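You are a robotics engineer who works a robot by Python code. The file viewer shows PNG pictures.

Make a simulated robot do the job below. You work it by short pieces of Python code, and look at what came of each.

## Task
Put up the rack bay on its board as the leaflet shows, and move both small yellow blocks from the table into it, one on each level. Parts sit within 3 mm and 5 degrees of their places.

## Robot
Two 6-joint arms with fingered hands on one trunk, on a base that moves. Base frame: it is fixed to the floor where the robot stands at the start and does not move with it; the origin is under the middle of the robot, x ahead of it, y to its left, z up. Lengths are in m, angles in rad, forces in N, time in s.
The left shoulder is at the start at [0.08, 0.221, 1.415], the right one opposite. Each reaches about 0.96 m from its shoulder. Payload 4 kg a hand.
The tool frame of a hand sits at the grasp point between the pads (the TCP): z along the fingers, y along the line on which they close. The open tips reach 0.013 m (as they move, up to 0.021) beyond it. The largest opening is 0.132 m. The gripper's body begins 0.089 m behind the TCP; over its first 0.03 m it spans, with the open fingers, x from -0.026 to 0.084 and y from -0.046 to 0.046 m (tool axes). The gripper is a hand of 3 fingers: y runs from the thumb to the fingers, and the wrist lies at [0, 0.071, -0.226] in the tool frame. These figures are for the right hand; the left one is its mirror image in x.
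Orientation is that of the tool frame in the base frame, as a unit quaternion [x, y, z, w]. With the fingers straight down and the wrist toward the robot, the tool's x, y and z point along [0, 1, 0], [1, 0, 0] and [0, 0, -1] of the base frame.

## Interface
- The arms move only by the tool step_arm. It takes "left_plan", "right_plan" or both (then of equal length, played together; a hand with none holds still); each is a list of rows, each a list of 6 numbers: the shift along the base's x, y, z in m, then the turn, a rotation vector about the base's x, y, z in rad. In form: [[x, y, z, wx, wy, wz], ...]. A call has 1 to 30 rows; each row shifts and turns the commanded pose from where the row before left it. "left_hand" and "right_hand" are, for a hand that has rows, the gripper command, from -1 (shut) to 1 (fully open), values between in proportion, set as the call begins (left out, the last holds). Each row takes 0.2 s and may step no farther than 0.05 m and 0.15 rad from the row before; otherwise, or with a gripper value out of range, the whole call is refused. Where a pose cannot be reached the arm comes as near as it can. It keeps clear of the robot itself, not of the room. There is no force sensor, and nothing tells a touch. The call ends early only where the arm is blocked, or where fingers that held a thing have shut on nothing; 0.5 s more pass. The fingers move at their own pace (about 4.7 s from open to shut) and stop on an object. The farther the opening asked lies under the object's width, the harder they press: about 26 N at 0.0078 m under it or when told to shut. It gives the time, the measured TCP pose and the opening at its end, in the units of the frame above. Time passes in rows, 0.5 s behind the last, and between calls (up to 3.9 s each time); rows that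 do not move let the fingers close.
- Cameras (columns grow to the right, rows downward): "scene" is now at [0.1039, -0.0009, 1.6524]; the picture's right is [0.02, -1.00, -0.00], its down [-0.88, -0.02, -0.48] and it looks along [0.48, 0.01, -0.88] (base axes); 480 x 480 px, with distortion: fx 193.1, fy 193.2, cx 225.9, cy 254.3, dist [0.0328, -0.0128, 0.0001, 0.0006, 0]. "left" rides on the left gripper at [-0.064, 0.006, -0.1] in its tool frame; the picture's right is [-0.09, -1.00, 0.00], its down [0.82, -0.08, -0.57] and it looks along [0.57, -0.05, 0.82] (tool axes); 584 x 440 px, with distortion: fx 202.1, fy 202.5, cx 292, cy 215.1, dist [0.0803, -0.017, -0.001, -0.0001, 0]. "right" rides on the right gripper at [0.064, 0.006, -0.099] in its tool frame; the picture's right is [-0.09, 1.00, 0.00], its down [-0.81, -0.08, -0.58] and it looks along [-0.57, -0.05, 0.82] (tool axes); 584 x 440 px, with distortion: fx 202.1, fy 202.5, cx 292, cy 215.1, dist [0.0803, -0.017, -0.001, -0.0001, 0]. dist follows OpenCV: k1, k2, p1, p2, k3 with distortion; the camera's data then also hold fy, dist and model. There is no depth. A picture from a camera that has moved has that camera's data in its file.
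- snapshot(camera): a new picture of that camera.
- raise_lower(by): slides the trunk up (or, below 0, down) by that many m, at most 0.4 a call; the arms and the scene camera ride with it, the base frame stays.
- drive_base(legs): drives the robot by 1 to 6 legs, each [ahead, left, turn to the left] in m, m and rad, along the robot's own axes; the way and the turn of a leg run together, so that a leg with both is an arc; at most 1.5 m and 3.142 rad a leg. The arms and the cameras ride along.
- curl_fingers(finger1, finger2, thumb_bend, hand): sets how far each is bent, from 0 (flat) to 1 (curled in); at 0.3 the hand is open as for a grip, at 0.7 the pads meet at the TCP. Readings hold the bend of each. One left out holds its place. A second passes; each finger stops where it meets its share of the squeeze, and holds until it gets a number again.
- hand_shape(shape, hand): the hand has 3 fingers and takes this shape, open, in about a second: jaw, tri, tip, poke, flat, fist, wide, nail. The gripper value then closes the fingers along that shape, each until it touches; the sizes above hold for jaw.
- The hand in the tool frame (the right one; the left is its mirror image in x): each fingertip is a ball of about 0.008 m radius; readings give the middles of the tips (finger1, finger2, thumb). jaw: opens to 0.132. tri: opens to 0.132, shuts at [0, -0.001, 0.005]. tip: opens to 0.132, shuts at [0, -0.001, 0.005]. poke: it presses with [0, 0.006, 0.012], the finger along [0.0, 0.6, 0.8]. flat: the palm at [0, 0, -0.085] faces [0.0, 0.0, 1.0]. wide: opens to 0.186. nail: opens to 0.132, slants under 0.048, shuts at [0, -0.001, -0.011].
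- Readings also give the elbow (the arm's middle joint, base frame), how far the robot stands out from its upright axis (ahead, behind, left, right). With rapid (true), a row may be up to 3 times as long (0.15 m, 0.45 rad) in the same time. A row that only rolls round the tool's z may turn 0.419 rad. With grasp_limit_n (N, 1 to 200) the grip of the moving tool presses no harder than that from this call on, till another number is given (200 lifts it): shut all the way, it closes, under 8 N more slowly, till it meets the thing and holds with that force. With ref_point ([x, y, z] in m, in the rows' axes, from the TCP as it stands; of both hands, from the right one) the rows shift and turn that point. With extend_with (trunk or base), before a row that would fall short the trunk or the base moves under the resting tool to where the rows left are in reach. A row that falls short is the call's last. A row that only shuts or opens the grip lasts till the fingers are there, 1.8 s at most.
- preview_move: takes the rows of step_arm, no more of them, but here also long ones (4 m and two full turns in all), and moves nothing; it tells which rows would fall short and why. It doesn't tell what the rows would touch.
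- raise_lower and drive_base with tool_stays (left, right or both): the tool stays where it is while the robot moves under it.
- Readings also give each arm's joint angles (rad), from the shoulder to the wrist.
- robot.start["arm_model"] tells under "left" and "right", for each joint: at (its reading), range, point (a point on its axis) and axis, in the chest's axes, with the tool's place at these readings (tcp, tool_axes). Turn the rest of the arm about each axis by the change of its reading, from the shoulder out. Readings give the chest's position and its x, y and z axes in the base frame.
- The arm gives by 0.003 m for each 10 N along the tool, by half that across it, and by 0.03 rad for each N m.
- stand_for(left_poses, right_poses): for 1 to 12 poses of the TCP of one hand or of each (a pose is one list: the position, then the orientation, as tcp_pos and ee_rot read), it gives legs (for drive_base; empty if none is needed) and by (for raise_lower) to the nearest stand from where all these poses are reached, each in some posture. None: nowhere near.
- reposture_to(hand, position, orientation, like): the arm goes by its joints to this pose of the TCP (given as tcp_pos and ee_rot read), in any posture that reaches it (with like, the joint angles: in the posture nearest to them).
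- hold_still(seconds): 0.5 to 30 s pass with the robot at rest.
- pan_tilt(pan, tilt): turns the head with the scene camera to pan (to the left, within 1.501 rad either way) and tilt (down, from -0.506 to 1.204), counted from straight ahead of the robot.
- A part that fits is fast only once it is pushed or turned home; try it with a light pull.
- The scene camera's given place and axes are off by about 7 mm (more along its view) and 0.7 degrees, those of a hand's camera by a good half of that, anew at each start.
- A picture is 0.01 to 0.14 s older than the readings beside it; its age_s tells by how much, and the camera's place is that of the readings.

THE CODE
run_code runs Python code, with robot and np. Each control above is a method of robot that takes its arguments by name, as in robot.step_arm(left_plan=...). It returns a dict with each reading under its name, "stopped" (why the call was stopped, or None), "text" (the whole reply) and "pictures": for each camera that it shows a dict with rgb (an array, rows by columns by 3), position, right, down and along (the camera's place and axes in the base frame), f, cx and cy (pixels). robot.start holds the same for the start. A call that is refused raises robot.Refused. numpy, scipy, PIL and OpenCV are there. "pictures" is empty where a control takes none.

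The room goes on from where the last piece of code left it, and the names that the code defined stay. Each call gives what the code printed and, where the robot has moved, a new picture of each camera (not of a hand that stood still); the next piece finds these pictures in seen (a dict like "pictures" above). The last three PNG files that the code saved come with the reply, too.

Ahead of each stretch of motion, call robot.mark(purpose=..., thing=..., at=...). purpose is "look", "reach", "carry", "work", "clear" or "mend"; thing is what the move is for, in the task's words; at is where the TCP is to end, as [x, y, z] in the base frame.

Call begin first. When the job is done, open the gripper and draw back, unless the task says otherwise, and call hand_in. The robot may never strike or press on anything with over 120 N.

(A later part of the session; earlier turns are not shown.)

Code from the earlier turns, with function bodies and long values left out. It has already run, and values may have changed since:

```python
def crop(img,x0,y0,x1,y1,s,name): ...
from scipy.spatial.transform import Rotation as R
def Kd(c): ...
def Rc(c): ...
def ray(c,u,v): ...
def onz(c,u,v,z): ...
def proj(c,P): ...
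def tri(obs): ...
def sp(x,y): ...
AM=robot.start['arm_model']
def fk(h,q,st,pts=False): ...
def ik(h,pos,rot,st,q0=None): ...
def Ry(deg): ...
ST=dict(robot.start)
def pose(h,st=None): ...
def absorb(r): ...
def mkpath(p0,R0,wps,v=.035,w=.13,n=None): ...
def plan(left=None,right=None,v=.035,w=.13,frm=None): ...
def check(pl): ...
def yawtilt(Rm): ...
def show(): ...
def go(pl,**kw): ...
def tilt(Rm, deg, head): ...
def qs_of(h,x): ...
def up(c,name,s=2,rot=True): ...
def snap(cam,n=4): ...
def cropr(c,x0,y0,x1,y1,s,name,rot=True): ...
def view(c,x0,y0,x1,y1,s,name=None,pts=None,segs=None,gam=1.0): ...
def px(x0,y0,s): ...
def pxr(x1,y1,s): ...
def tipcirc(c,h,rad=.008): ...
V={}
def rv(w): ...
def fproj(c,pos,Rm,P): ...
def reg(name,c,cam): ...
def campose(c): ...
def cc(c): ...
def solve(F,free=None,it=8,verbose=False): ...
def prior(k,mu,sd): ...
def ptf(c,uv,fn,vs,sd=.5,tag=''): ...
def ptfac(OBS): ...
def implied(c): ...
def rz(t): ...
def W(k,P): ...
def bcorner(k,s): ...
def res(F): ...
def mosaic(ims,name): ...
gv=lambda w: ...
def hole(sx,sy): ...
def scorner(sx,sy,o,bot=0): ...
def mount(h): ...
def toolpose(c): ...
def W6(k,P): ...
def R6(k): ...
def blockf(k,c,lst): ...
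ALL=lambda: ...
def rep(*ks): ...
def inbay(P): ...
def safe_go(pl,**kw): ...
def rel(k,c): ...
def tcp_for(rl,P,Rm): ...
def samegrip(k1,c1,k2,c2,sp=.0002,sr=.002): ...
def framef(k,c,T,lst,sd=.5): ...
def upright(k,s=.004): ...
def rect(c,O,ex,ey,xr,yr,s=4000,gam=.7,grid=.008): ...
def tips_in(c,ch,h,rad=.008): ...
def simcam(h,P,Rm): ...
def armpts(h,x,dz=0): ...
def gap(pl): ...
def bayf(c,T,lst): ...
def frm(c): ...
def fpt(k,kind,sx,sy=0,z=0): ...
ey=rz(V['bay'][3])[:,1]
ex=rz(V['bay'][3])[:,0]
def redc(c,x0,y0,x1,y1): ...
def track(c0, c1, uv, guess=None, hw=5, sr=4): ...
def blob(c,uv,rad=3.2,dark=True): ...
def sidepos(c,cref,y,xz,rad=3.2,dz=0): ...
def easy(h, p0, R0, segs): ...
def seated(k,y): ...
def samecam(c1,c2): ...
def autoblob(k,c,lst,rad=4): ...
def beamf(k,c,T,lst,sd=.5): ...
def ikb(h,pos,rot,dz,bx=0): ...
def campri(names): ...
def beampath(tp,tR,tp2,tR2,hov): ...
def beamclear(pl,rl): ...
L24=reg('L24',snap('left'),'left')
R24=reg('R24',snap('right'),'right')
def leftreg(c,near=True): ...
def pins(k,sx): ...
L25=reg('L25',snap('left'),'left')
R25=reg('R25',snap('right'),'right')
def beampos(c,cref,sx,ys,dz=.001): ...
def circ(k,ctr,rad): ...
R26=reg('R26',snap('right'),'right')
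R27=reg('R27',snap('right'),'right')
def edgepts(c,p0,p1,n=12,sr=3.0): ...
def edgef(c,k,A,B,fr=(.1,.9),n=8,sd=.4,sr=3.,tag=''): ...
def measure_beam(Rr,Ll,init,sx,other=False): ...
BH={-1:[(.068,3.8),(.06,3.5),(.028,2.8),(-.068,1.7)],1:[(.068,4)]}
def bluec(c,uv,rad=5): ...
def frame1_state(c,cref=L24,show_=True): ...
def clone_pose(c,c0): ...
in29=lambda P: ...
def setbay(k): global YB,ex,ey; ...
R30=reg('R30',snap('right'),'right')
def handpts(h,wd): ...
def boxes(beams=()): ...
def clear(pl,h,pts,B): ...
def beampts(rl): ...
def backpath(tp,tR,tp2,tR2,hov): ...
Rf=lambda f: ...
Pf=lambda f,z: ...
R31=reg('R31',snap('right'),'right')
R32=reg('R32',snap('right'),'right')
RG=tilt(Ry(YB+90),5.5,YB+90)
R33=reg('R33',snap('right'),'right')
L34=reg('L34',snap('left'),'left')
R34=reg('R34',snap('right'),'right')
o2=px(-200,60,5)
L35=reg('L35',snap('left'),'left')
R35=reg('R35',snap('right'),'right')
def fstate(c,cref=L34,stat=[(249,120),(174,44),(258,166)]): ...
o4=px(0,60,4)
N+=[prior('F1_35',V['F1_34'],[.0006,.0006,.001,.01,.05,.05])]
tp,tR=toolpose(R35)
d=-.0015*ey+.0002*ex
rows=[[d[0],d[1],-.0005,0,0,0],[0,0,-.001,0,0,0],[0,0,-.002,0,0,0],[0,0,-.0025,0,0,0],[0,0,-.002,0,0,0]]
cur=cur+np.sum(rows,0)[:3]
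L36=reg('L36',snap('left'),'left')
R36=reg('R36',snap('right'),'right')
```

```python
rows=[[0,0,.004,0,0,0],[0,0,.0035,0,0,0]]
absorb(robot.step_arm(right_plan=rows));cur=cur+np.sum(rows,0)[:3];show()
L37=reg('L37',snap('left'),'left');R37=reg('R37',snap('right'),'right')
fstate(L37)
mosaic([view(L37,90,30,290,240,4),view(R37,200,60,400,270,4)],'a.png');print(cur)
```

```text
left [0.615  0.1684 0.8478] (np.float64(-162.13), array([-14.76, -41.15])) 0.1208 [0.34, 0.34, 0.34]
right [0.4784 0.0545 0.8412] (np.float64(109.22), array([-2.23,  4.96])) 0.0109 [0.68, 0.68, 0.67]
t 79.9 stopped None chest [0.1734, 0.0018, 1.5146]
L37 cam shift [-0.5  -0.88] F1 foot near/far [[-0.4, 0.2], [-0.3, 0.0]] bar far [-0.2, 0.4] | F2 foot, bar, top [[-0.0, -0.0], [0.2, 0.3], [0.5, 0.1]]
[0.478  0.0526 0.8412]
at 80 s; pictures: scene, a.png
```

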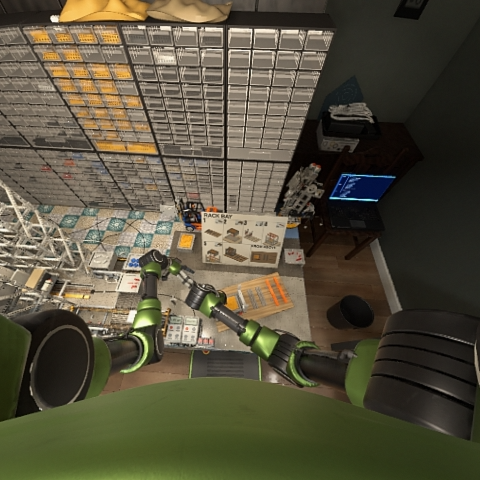

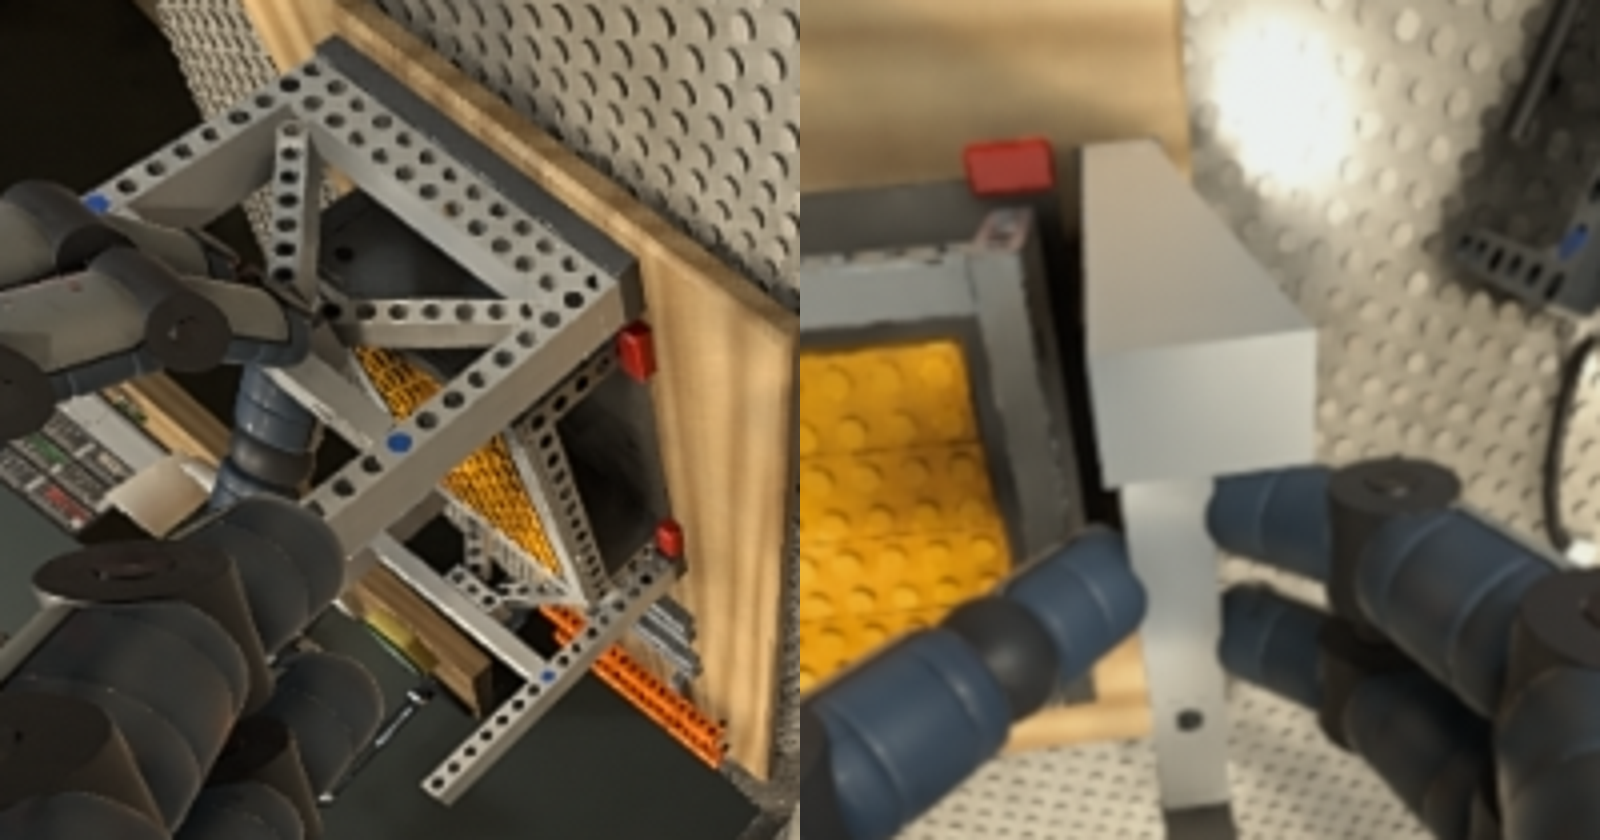

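```python
print(inbay(V['M1'][:3]),inbay(V['M2'][:3]))
for c in (R31,R32,R33): print(c.get('name'),c['st']['right_tcp_pos'] if 'right_tcp_pos' in c['st'] else None, c['st']['right_gripper_width'])
M1g=V['M1'].copy();M1g[:3]=W('bay',[0,-.235,0]);V['M1g']=M1g
g=W6('M1g',[0,0,.0047])-RG@[0,0,.004];print(g)
up=cur+[0,0,.03]
pl=easy('right',cur,RG,[(up,RG,2),(np.r_[W('bay',[0,-.085,0])[:2],.874],RG,5),(np.r_[W('bay',[0,-.2,0])[:2],.85],RG,3),(g+[0,0,.022],RG,3)])
print(clear(pl,'right',handpts('right',.024),boxes()))
print(inbay(pl['right'][1]).round(3))
check(pl)
mosaic([view(R31,0,0,584,440,1),view(R32,0,0,584,440,1),view(R33,0,0,584,440,1)],'a.png')
```

```text
[-0.0002 -0.2383  0.0001] [-0.0004 -0.2824  0.0002]
R31 [0.5772, -0.2302, 0.778] 0.0112
R32 [0.5768, -0.2298, 0.7784] 0.0259
R33 [0.5773, -0.2311, 0.8275] 0.0244
[ 0.5774 -0.2321  0.7786]
[  5   5   8  12  18  18  18  18  20  23  32  20  16  18  20  20  23  35
  51  63  77  85  93  99 103 105 107]
[[ 0.     0.066  0.071]
 [ 0.     0.066  0.086]
 [ 0.     0.066  0.101]
 [ 0.     0.056  0.102]
 [ 0.     0.029  0.103]
 [ 0.    -0.007  0.104]
 [ 0.    -0.047  0.104]
 [-0.    -0.085  0.104]
 [-0.    -0.126  0.1  ]
 [-0.    -0.17   0.091]
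 [ 0.    -0.2    0.08 ]
 [ 0.    -0.217  0.062]
 [ 0.    -0.23   0.041]
 [ 0.    -0.235  0.031]]
right 13 min [-0.98 -0.2   0.    1.47 -0.61 -1.92 -1.65] max [-0.1   0.02  0.    1.76 -0.49 -1.27 -0.97] end [-0.1  -0.14  0.    1.5  -0.61 -1.27 -1.65]
every row is in reach
right fingertips at the last pose, as now bent (base frame): [[0.563, -0.224, 0.798], [0.585, -0.216, 0.797], [0.582, -0.241, 0.797]]
at 80 s; pictures: scene, a.png
```

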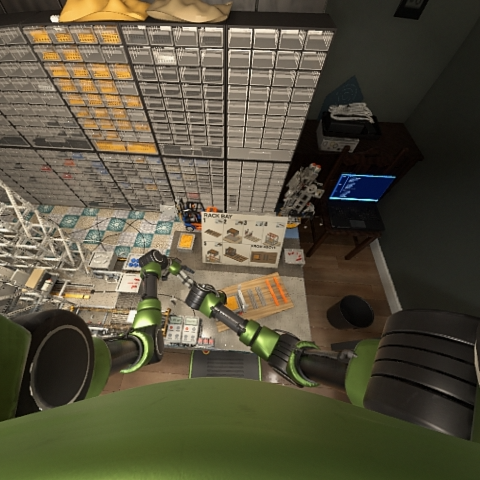

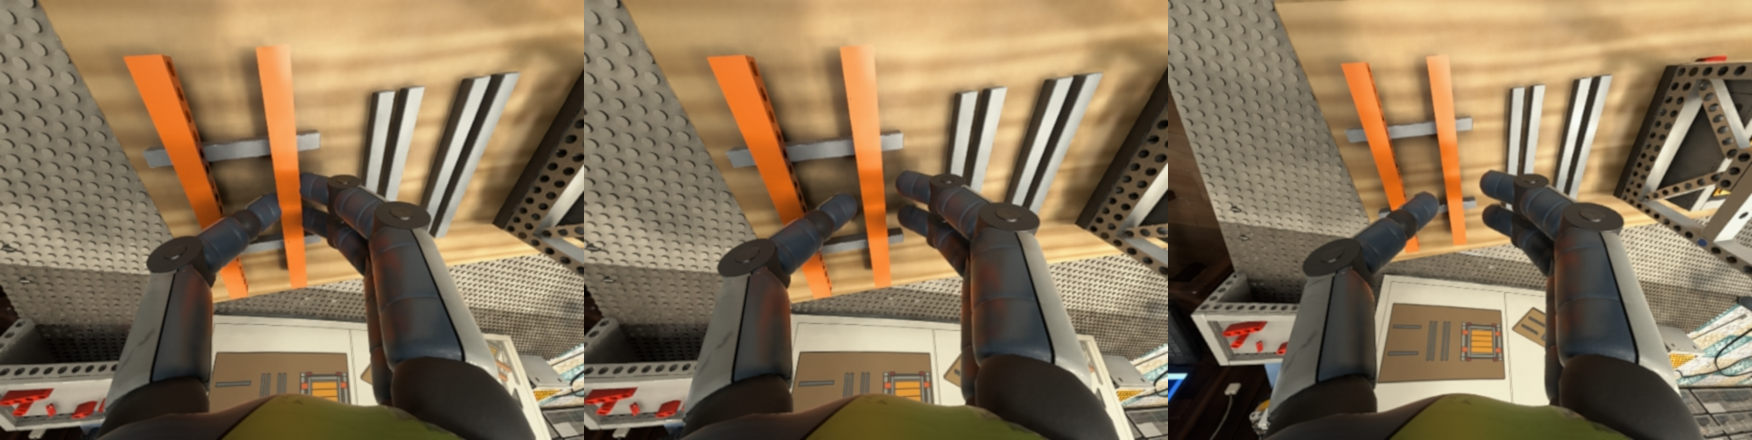

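```python
robot.mark(purpose='clear',thing='left upright frame',at=[float(x) for x in up])
absorb(robot.step_arm(right_plan=[[0]*6],right_hand=gv(.024)));show()
assert ST['right_gripper_width']>.02
robot.mark(purpose='reach',thing='first orange beam',at=[float(x) for x in g])
safe_go(pl);cur=g+[0,0,.022];show()
L38=reg('L38',snap('left'),'left');R38=reg('R38',snap('right'),'right')
fstate(L38)
view(R38,100,20,400,320,4,'a.png');view(L38,90,30,290,240,5,'b.png')
```

```text
left [0.6146 0.1681 0.848 ] (np.float64(-162.13), array([-14.76, -41.15])) 0.1208 [0.34, 0.34, 0.34]
right [0.4792 0.0544 0.843 ] (np.float64(109.45), array([-2.13,  4.97])) 0.0248 [0.63, 0.63, 0.63]
t 81.1 stopped None chest [0.173, 0.0013, 1.5149]
left [0.6144 0.1665 0.8475] (np.float64(-162.06), array([-14.81, -41.04])) 0.1208 [0.34, 0.34, 0.34]
right [ 0.5782 -0.2312  0.8005] (np.float64(109.34), array([-2.13,  4.98])) 0.0248 [0.63, 0.63, 0.63]
t 84.2 stopped None chest [0.1719, -0.0, 1.5143]
left [0.6144 0.1665 0.8475] (np.float64(-162.06), array([-14.81, -41.04])) 0.1208 [0.34, 0.34, 0.34]
right [ 0.5782 -0.2312  0.8005] (np.float64(109.34), array([-2.13,  4.98])) 0.0248 [0.63, 0.63, 0.63]
t 84.2 stopped None chest [0.1719, -0.0, 1.5143]
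L38 cam shift [-0.38 -1.25] F1 foot near/far [[-0.7, 0.1], [-0.4, -0.2]] bar far [-0.3, 0.5] | F2 foot, bar, top [[0.3, 0.3], [0.6, 0.7], [0.7, 0.6]]
at 84 s; pictures: scene, right, a.png, b.png
```

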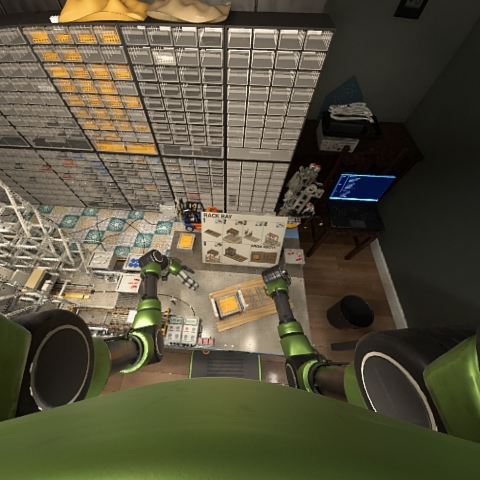

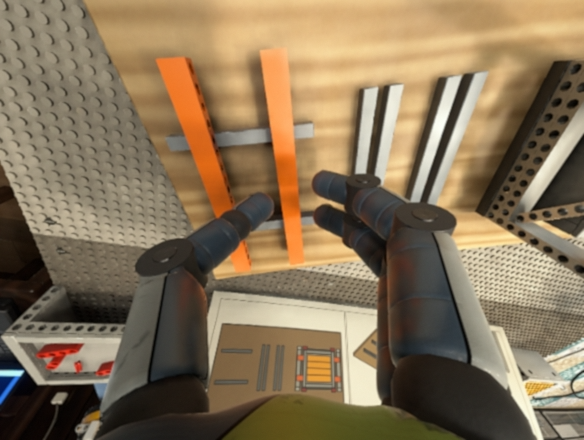

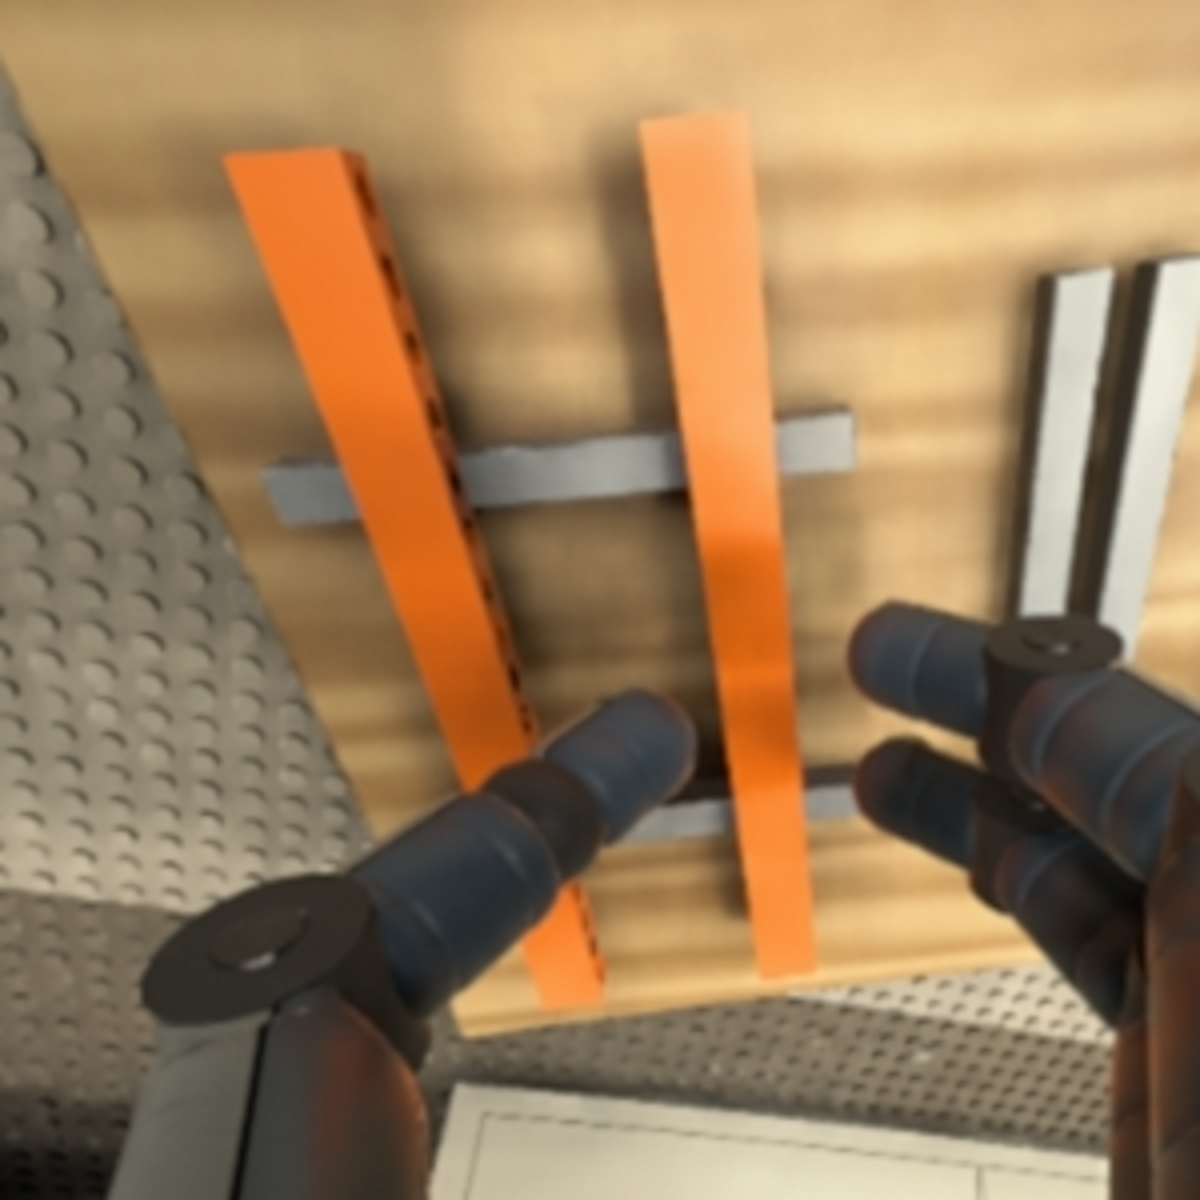

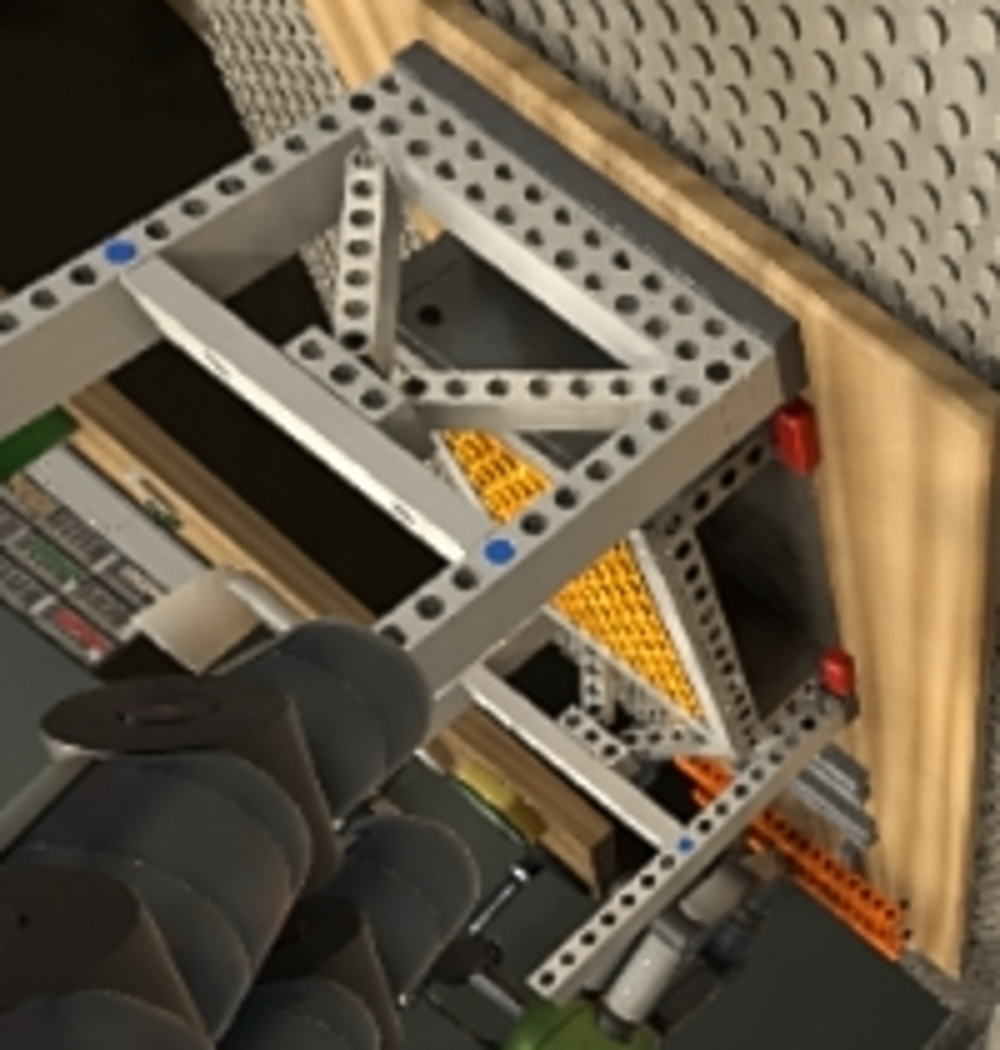

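```python
T=px(100,20,4)
V['M1_38']=V['M1g'].copy();V['M2_38']=V['M2'].copy()
N=beamf('M1_38',R38,T,[((640,121),(-1,-1,1)),((747,111),(-1,1,1)),((761,979),(1,-1,1)),((817,972),(1,1,1))])
N+=beamf('M2_38',R38,T,[((221,155),(-1,-1,1)),((338,148),(-1,1,1)),((544,1010),(1,-1,1)),((601,1001),(1,1,1))])
N+=[prior('M1_38',V['M1g'],[.005,.005,.0002,.05,.003,.003]),prior('M2_38',V['M2'],[.001,.001,.0002,.01,.003,.003])]
sd=solve(N+campri(['R38']),{'M1_38','M2_38','n_R38'});rep('M1_38','M2_38','n_R38')
for f in N[:-2]: print(f['tag'],(f['f']()*.5).round(1))
tp,tR=toolpose(R38);g=W6('M1_38',[0,0,.0047])-RG@[0,0,.004];print(tp,cur,g,g-tp)
for k,c in(('M_24',R24),('M_25',R25),('M_26',R26),('M_27',R27),('M_30',R30)):
    r_=rel(k,c);print(k,r_[0],R.from_matrix(r_[1]@np.array([[-1,0,0],[0,1,0],[0,0,-1.]])).as_rotvec(degrees=True).round(2),toolpose(c)[0],yawtilt(toolpose(c)[1]),c['st']['right_tcp_pos'])
print('left cam in bay',inbay(campose(L34)[0]),BH)
clone_pose(L38,L34)
view(L38,90,30,290,240,5,'b.png',pts=fproj(L38,*campose(L38),W('bay',[[sx*.024,sy*.068,.072] for sx in(-1,1) for sy in(-1,1)])))
mosaic([view(L24,60,60,260,240,4),view(L25,60,60,260,240,4)],'a.png');view(R25,0,0,584,440,2,'c.png')
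```

```text
M1_38 [ 0.5772 -0.2325  0.7699  0.3403 -0.0001 -0.    ] +- [0.0008 0.0009 0.0002 0.0037 0.003  0.0029] [19.5  -0.01 -0.  ]
M2_38 [ 0.5928 -0.2766  0.7701  0.3347 -0.0004  0.0003] +- [0.0008 0.0008 0.0002 0.0037 0.003  0.0029] [19.18 -0.02  0.02]
n_R38 [-0.0006  0.0002  0.0001  0.0003  0.0003 -0.0003] +- [0.0009 0.0009 0.0005 0.0028 0.0028 0.0029] [ 0.02  0.02 -0.02]
R38 M1_38[-1 -1  1] [-0.2  0.2]
R38 M1_38[-1  1  1] [ 0.2 -0.2]
R38 M1_38[ 1 -1  1] [-0.1  0.1]
R38 M1_38[1 1 1] [ 0.1 -0. ]
R38 M2_38[-1 -1  1] [0.1 0. ]
R38 M2_38[-1  1  1] [-0.1 -0. ]
R38 M2_38[ 1 -1  1] [-0.2 -0.2]
R38 M2_38[1 1 1] [0.2 0.1]
[ 0.5785 -0.2325  0.8002] [ 0.5774 -0.2321  0.8006] [ 0.5773 -0.2329  0.7786] [-0.0012 -0.0004 -0.0216]
M_24 [ 0.0013 -0.0008  0.0041] [ 8.39  2.04 -0.1 ] [ 0.4779 -0.0194  0.8633] (np.float64(-160.63), array([-4.58, -2.08])) [0.4783, -0.0202, 0.8631]
M_25 [ 0.0005 -0.001   0.0063] [ 7.38  2.33 -0.17] [ 0.479  -0.0201  0.8518] (np.float64(-160.65), array([-5.68, -2.52])) [0.4786, -0.02, 0.852]
M_26 [ 0.0005 -0.001   0.0063] [ 7.14  2.44 -0.04] [ 0.479  -0.0203  0.8518] (np.float64(-160.65), array([-5.71, -2.47])) [0.4787, -0.0202, 0.8518]
M_27 [ 0.0013 -0.001   0.0066] [ 6.73  0.59 -0.58] [ 0.4781 -0.0205  0.8517] (np.float64(-160.78), array([-5.7 , -2.82])) [0.4773, -0.0223, 0.8519]
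M_30 [ 0.0004 -0.0014  0.0067] [ 7.74 -0.09 -0.05] [ 0.4942 -0.0072  0.8722] (np.float64(-161.01), array([-6.07, -2.42])) [0.4948, -0.007, 0.872]
left cam in bay [0.1897 0.2383 0.1127] {-1: [(0.068, 3.8), (0.06, 3.5), (0.028, 2.8), (-0.068, 1.7)], 1: [(0.068, 4)]}
at 84 s; pictures: b.png, a.png, c.png
```

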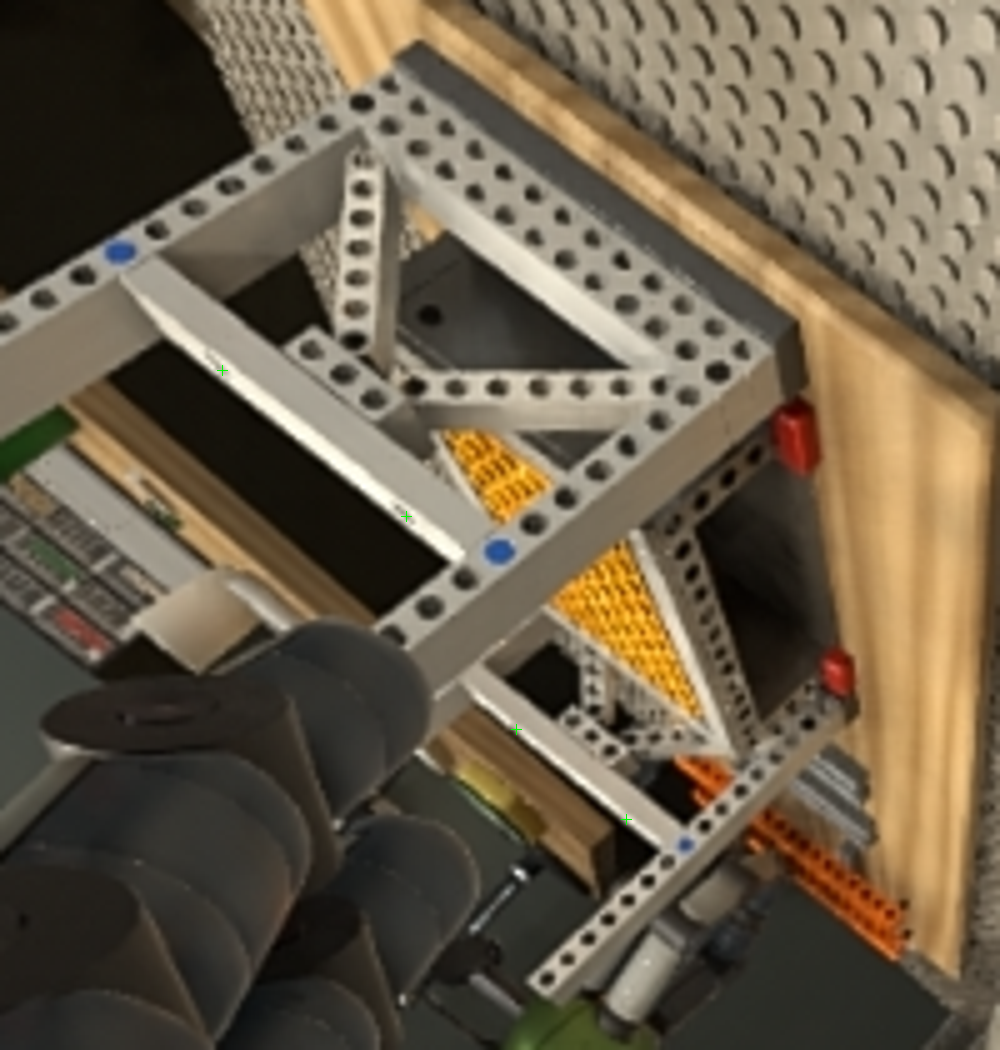

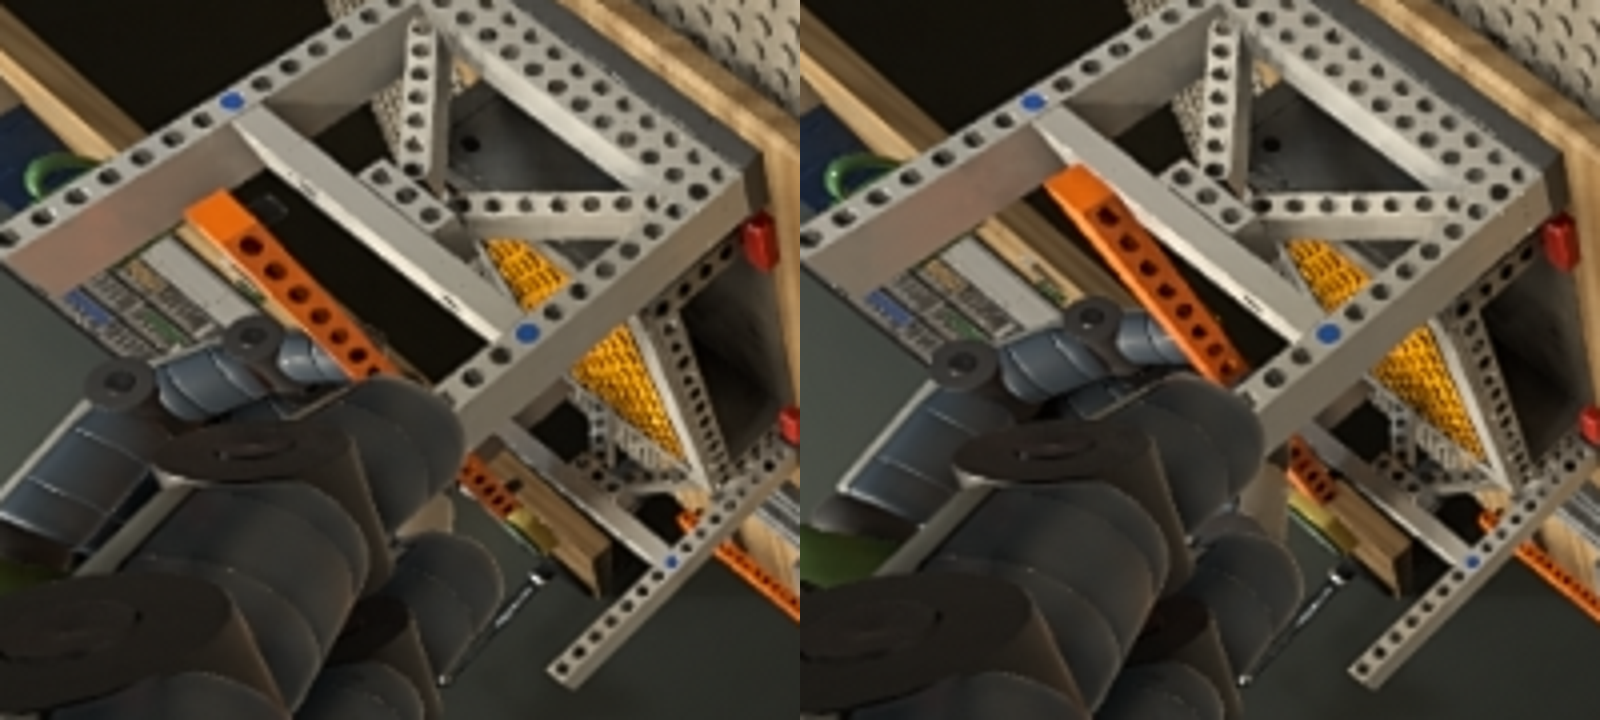

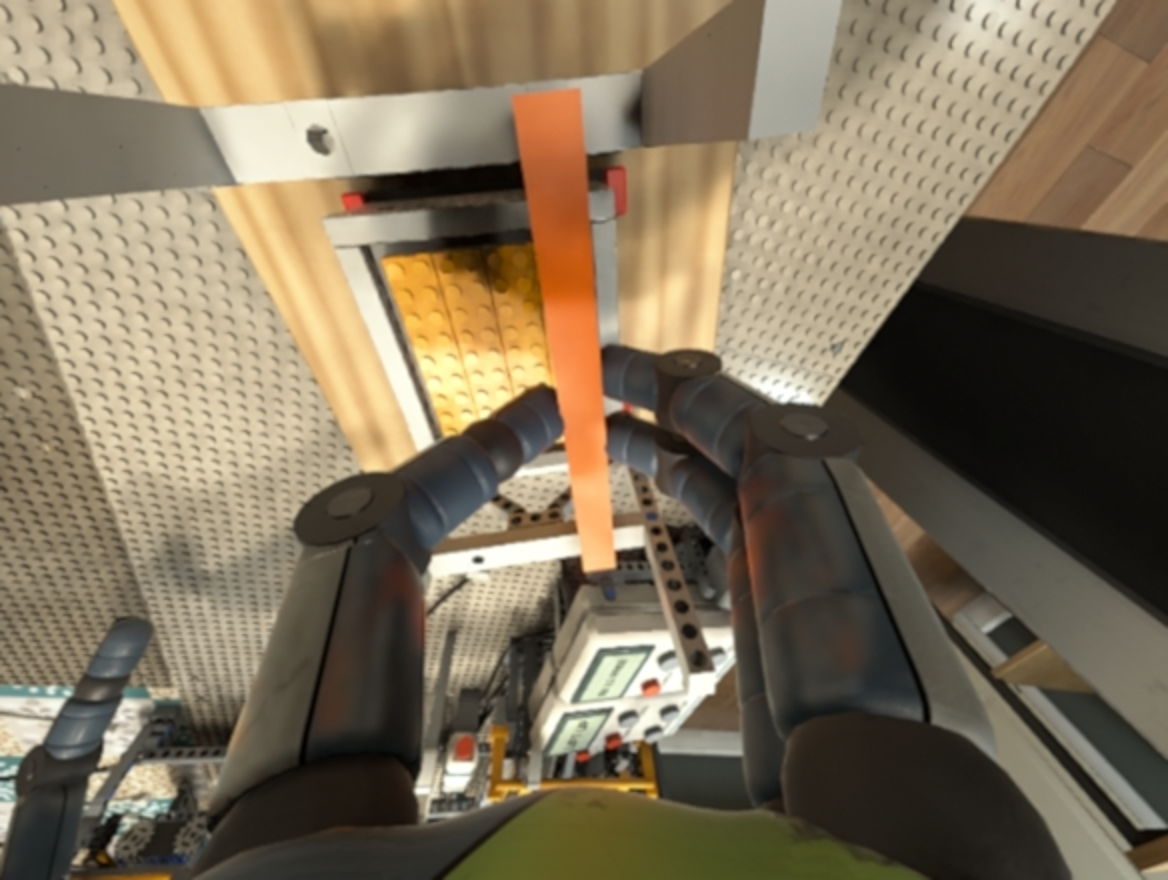

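```python
d=np.array([-.0009,-.0004,-.0216])
pl=easy('right',cur,RG,[(cur+d,RG,3)]);safe_go(pl);cur=cur+d
absorb(robot.step_arm(right_plan=[[0]*6],right_hand=-1));show()
R39=reg('R39',snap('right'),'right')
view(R39,100,20,400,320,4,'a.png')
```

```text
left [0.6144 0.1665 0.8475] (np.float64(-162.06), array([-14.81, -41.04])) 0.1208 [0.34, 0.34, 0.34]
right [ 0.5779 -0.2317  0.7799] (np.float64(109.12), array([-1.97,  4.78])) 0.0248 [0.63, 0.63, 0.63]
t 85.2 stopped None chest [0.1718, -0.0, 1.5143]
left [0.6144 0.1665 0.8475] (np.float64(-162.06), array([-14.81, -41.04])) 0.1208 [0.34, 0.34, 0.34]
right [ 0.5779 -0.2317  0.7798] (np.float64(109.35), array([-1.99,  4.88])) 0.011 [0.67, 0.68, 0.67]
t 86.6 stopped None chest [0.1717, -0.0, 1.5143]
at 87 s; pictures: scene, right, a.png
```

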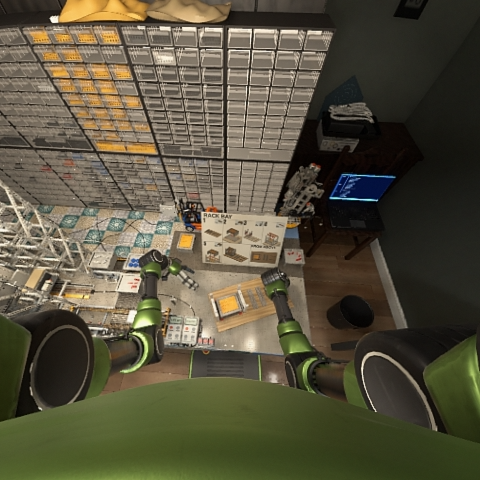

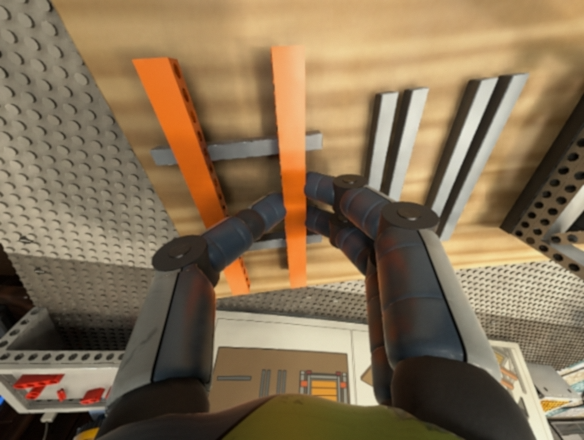

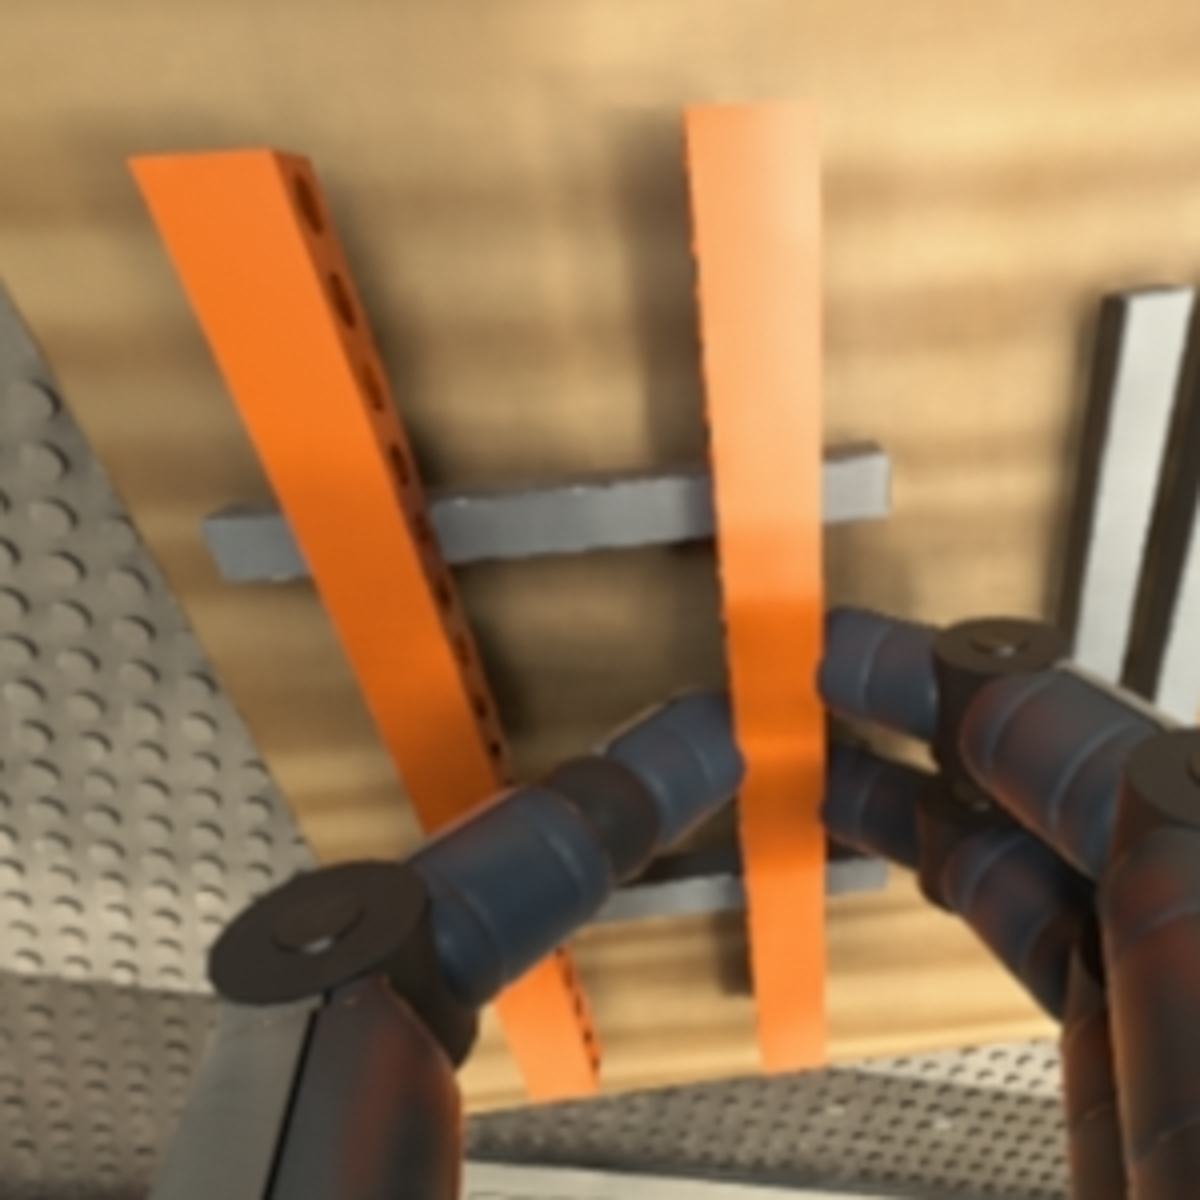

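```python
V['M_39']=V['M1_38'].copy()
N=beamf('M_39',R39,T,[((687,105),(-1,-1,1)),((820,102),(-1,1,1)),((763,1071),(1,-1,1)),((826,1066),(1,1,1))])
N+=beamf('M2_38',R39,T,[((127,158),(-1,-1,1)),((274,149),(-1,1,1)),((533,1101),(1,-1,1)),((598,1094),(1,1,1))])
P0=[prior('M_39',V['M1_38'],[.003,.003,.002,.1,.2,.1])]
sd=solve(N+P0+campri(['R39']),{'M_39','n_R39'})
for sr in (2,1.5):
    E=[edgef(R39,'M_39',[-.072,y,.01],[.072,y,.01],fr,n,sr=sr,tag='side') for y in(-.006,.006) for fr,n in(((.02,.3),8),((.78,.98),4))]+[edgef(R39,'M_39',[x,-.006,.01],[x,.006,.01],(.15,.85),8,sr=sr,sd=.2,tag='end') for x in(-.072,.072)]
    sd=solve(N+E+P0+campri(['R39']),{'M_39','n_R39'})
rep('M_39','n_R39')
for f in N+E: print(f['tag'],(f['f']()*.5).round(1))
FL=np.diag([-1.,1,-1])
def prel(k,c):
    r_=rel(k,c);print(k,'in tool',r_[0],R.from_matrix(r_[1]@FL).as_rotvec(degrees=True).round(2),'tool',toolpose(c)[0],yawtilt(toolpose(c)[1]));return r_
rl=prel('M_39',R39)
mosaic([view(R39,255,35,325,135,8),view(R24,245,35,315,135,8),view(R30,245,35,315,135,8)],'a.png')
```

```text
M_39 [ 0.5769 -0.2323  0.7731  0.2969 -0.0356  0.0275] +- [0.0002 0.0003 0.0005 0.0022 0.0206 0.0075] [17.01 -2.04  1.57]
n_R39 [-0.0003 -0.0011 -0.0006 -0.0002 -0.0011 -0.0011] +- [0.0003 0.0004 0.0004 0.0029 0.0027 0.0018] [-0.01 -0.06 -0.06]
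R39 M_39[-1 -1  1] [-1.4  0.5]
R39 M_39[-1  1  1] [ 0.6 -0.5]
R39 M_39[ 1 -1  1] [-0.3  0.4]
R39 M_39[1 1 1] [-0.2 -0.3]
R39 M2_38[-1 -1  1] [ 0.4 -0.1]
R39 M2_38[-1  1  1] [-0.4  0. ]
R39 M2_38[ 1 -1  1] [-0.1  0.4]
R39 M2_38[1 1 1] [-0.  -0.1]
R39 M_39 side [ 0.  -0.   0.2  0.6  0.   0.1  0.3  0.3]
R39 M_39 side [0.6 0.5 0.7 0.3]
R39 M_39 side [-1.1 -0.1 -0.1 -0.1 -0.2 -0.   0.1  0.2]
R39 M_39 side [-0.5 -0.3 -0.8 -0.8]
R39 M_39 end [ 0.1 -0.1  0.2  0.2  0.  -0.3 -0.1  0. ]
R39 M_39 end [ 0.2  0.1  0.1  0.2 -0.  -0.3 -0.3 -0.1]
M_39 in tool [0.0001 0.0012 0.0053] [6.77 1.73 2.47] tool [ 0.5776 -0.2338  0.7783] (np.float64(109.37), array([-2.04,  4.92]))
at 87 s; pictures: a.png
```

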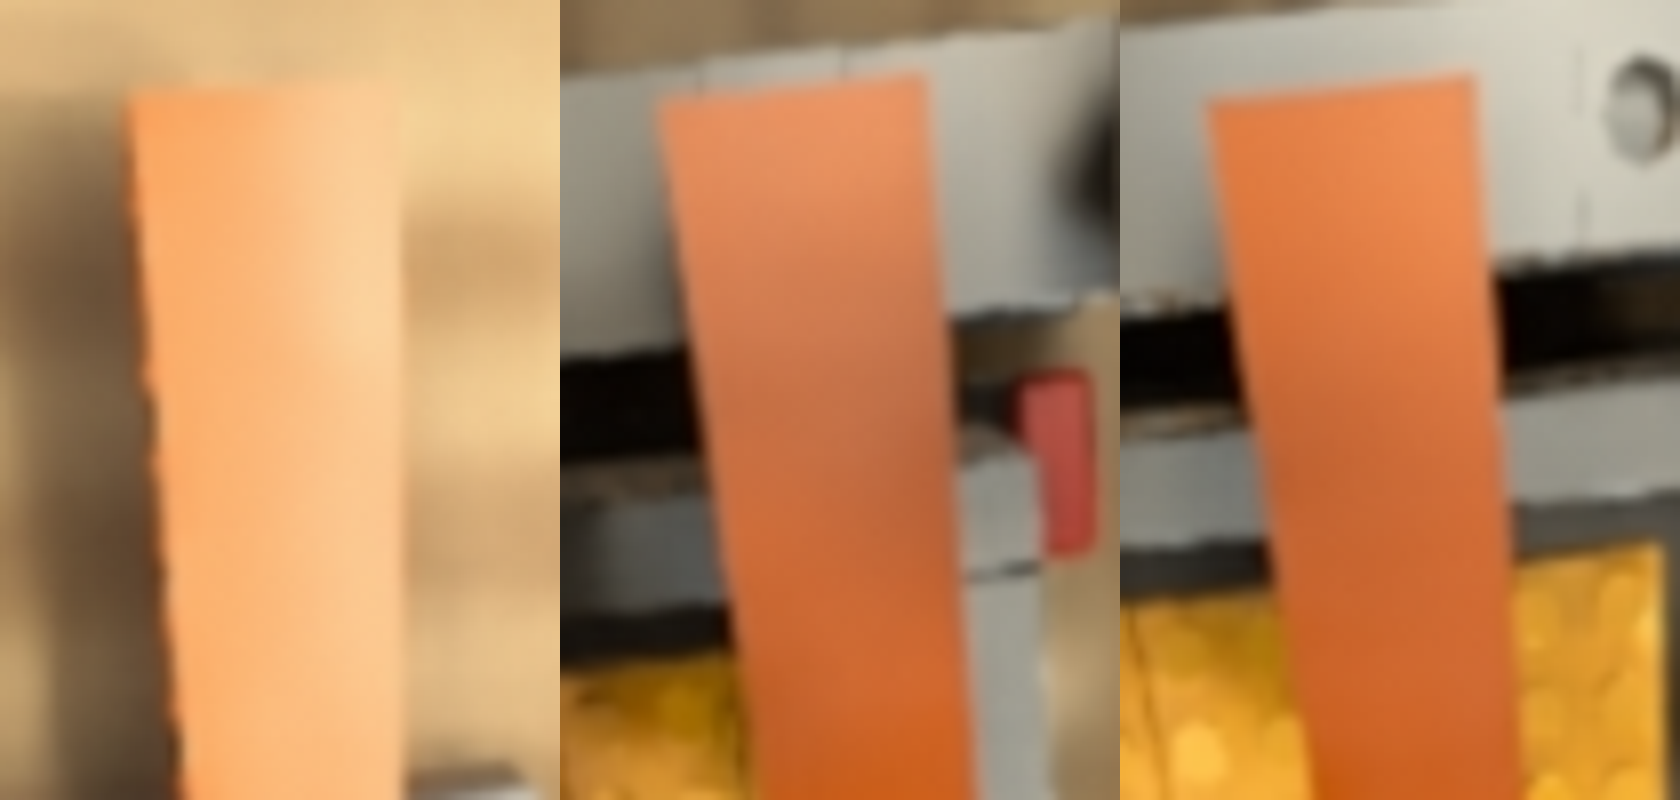

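```python
rl=(np.array([.0004,.0012,.0063]),R.from_rotvec([7.3,1.0,2.45],degrees=True).as_matrix()@FL)
tp,tR=toolpose(R39)
tp2,tR2=tcp_for(rl,W('bay',[-.024,0,.072]),rz(V['bay'][3]+np.pi/2));print(tp2,yawtilt(tR2),tp,cur)
pl=beampath(cur,RG,tp2,tR2,.015)
print('beam',clear(pl,'right',beampts(rl),boxes()));print('hand',clear(pl,'right',handpts('right',.012),boxes()))
check(pl)
try: print(gap(pl))
except Exception as e: print(e)
```

```text
[ 0.4789 -0.0168  0.848 ] (np.float64(-158.22), array([-7.17, -1.61])) [ 0.5776 -0.2338  0.7783] [ 0.5765 -0.2325  0.779 ]
beam [151 152 152 152 153 147 140 128 117 103  89  75  61  47  34  23  17  22
  34  36  33  31  29  28  25  20  19  20  22  17  15  14  14  14  14  10
   6]
hand [109 109 108 109 110 109 108 102  97  91  87  80  73  65  58  50  42  36
  32  27  26  25  25  28  33  38  43  44  46  44  43  40  39  37  36  36
  36]
right 18 min [-0.75 -0.33 -0.    1.42 -0.63 -1.34 -2.73] max [-0.1  -0.12  0.    2.06 -0.2  -1.   -1.6 ] end [-0.75 -0.3  -0.    1.84 -0.22 -1.   -2.69]
every row is in reach
right fingertips at the last pose, as now bent (base frame): [[0.472, -0.032, 0.861], [0.464, -0.009, 0.86], [0.49, -0.012, 0.86]]
'left'
at 87 s; pictures: scene
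```

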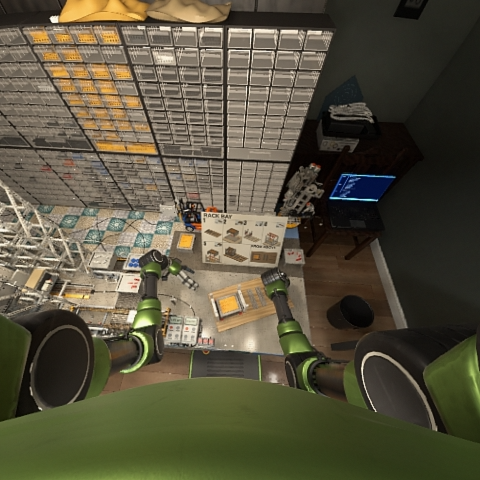

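```python
print(np.array(AM['right']['range']).round(2).tolist())
robot.mark(purpose='carry',thing='first orange beam',at=[float(x) for x in tp2])
safe_go(pl);cur=tp2+[0,0,.015];curR=tR2.copy()
L40=reg('L40',snap('left',8),'left');R40=reg('R40',snap('right',8),'right')
view(L40,90,70,230,220,8,'a.png',gam=.7);view(R40,80,0,440,350,4,'b.png')
```

```text
[[-1.87, 1.87], [-1.15, 2.16], [0.0, 0.0], [0.03, 2.57], [-2.86, 2.86], [-2.01, 2.01], [-3.0, 3.0]]
left [0.6143 0.1667 0.8475] (np.float64(-162.13), array([-14.76, -41.15])) 0.1208 [0.34, 0.34, 0.34]
right [ 0.4809 -0.0178  0.8649] (np.float64(-158.21), array([-7.15, -1.78])) 0.0104 [0.68, 0.68, 0.67]
t 90.7 stopped None chest [0.1708, 0.0005, 1.514]
at 91 s; pictures: scene, right, a.png, b.png
```

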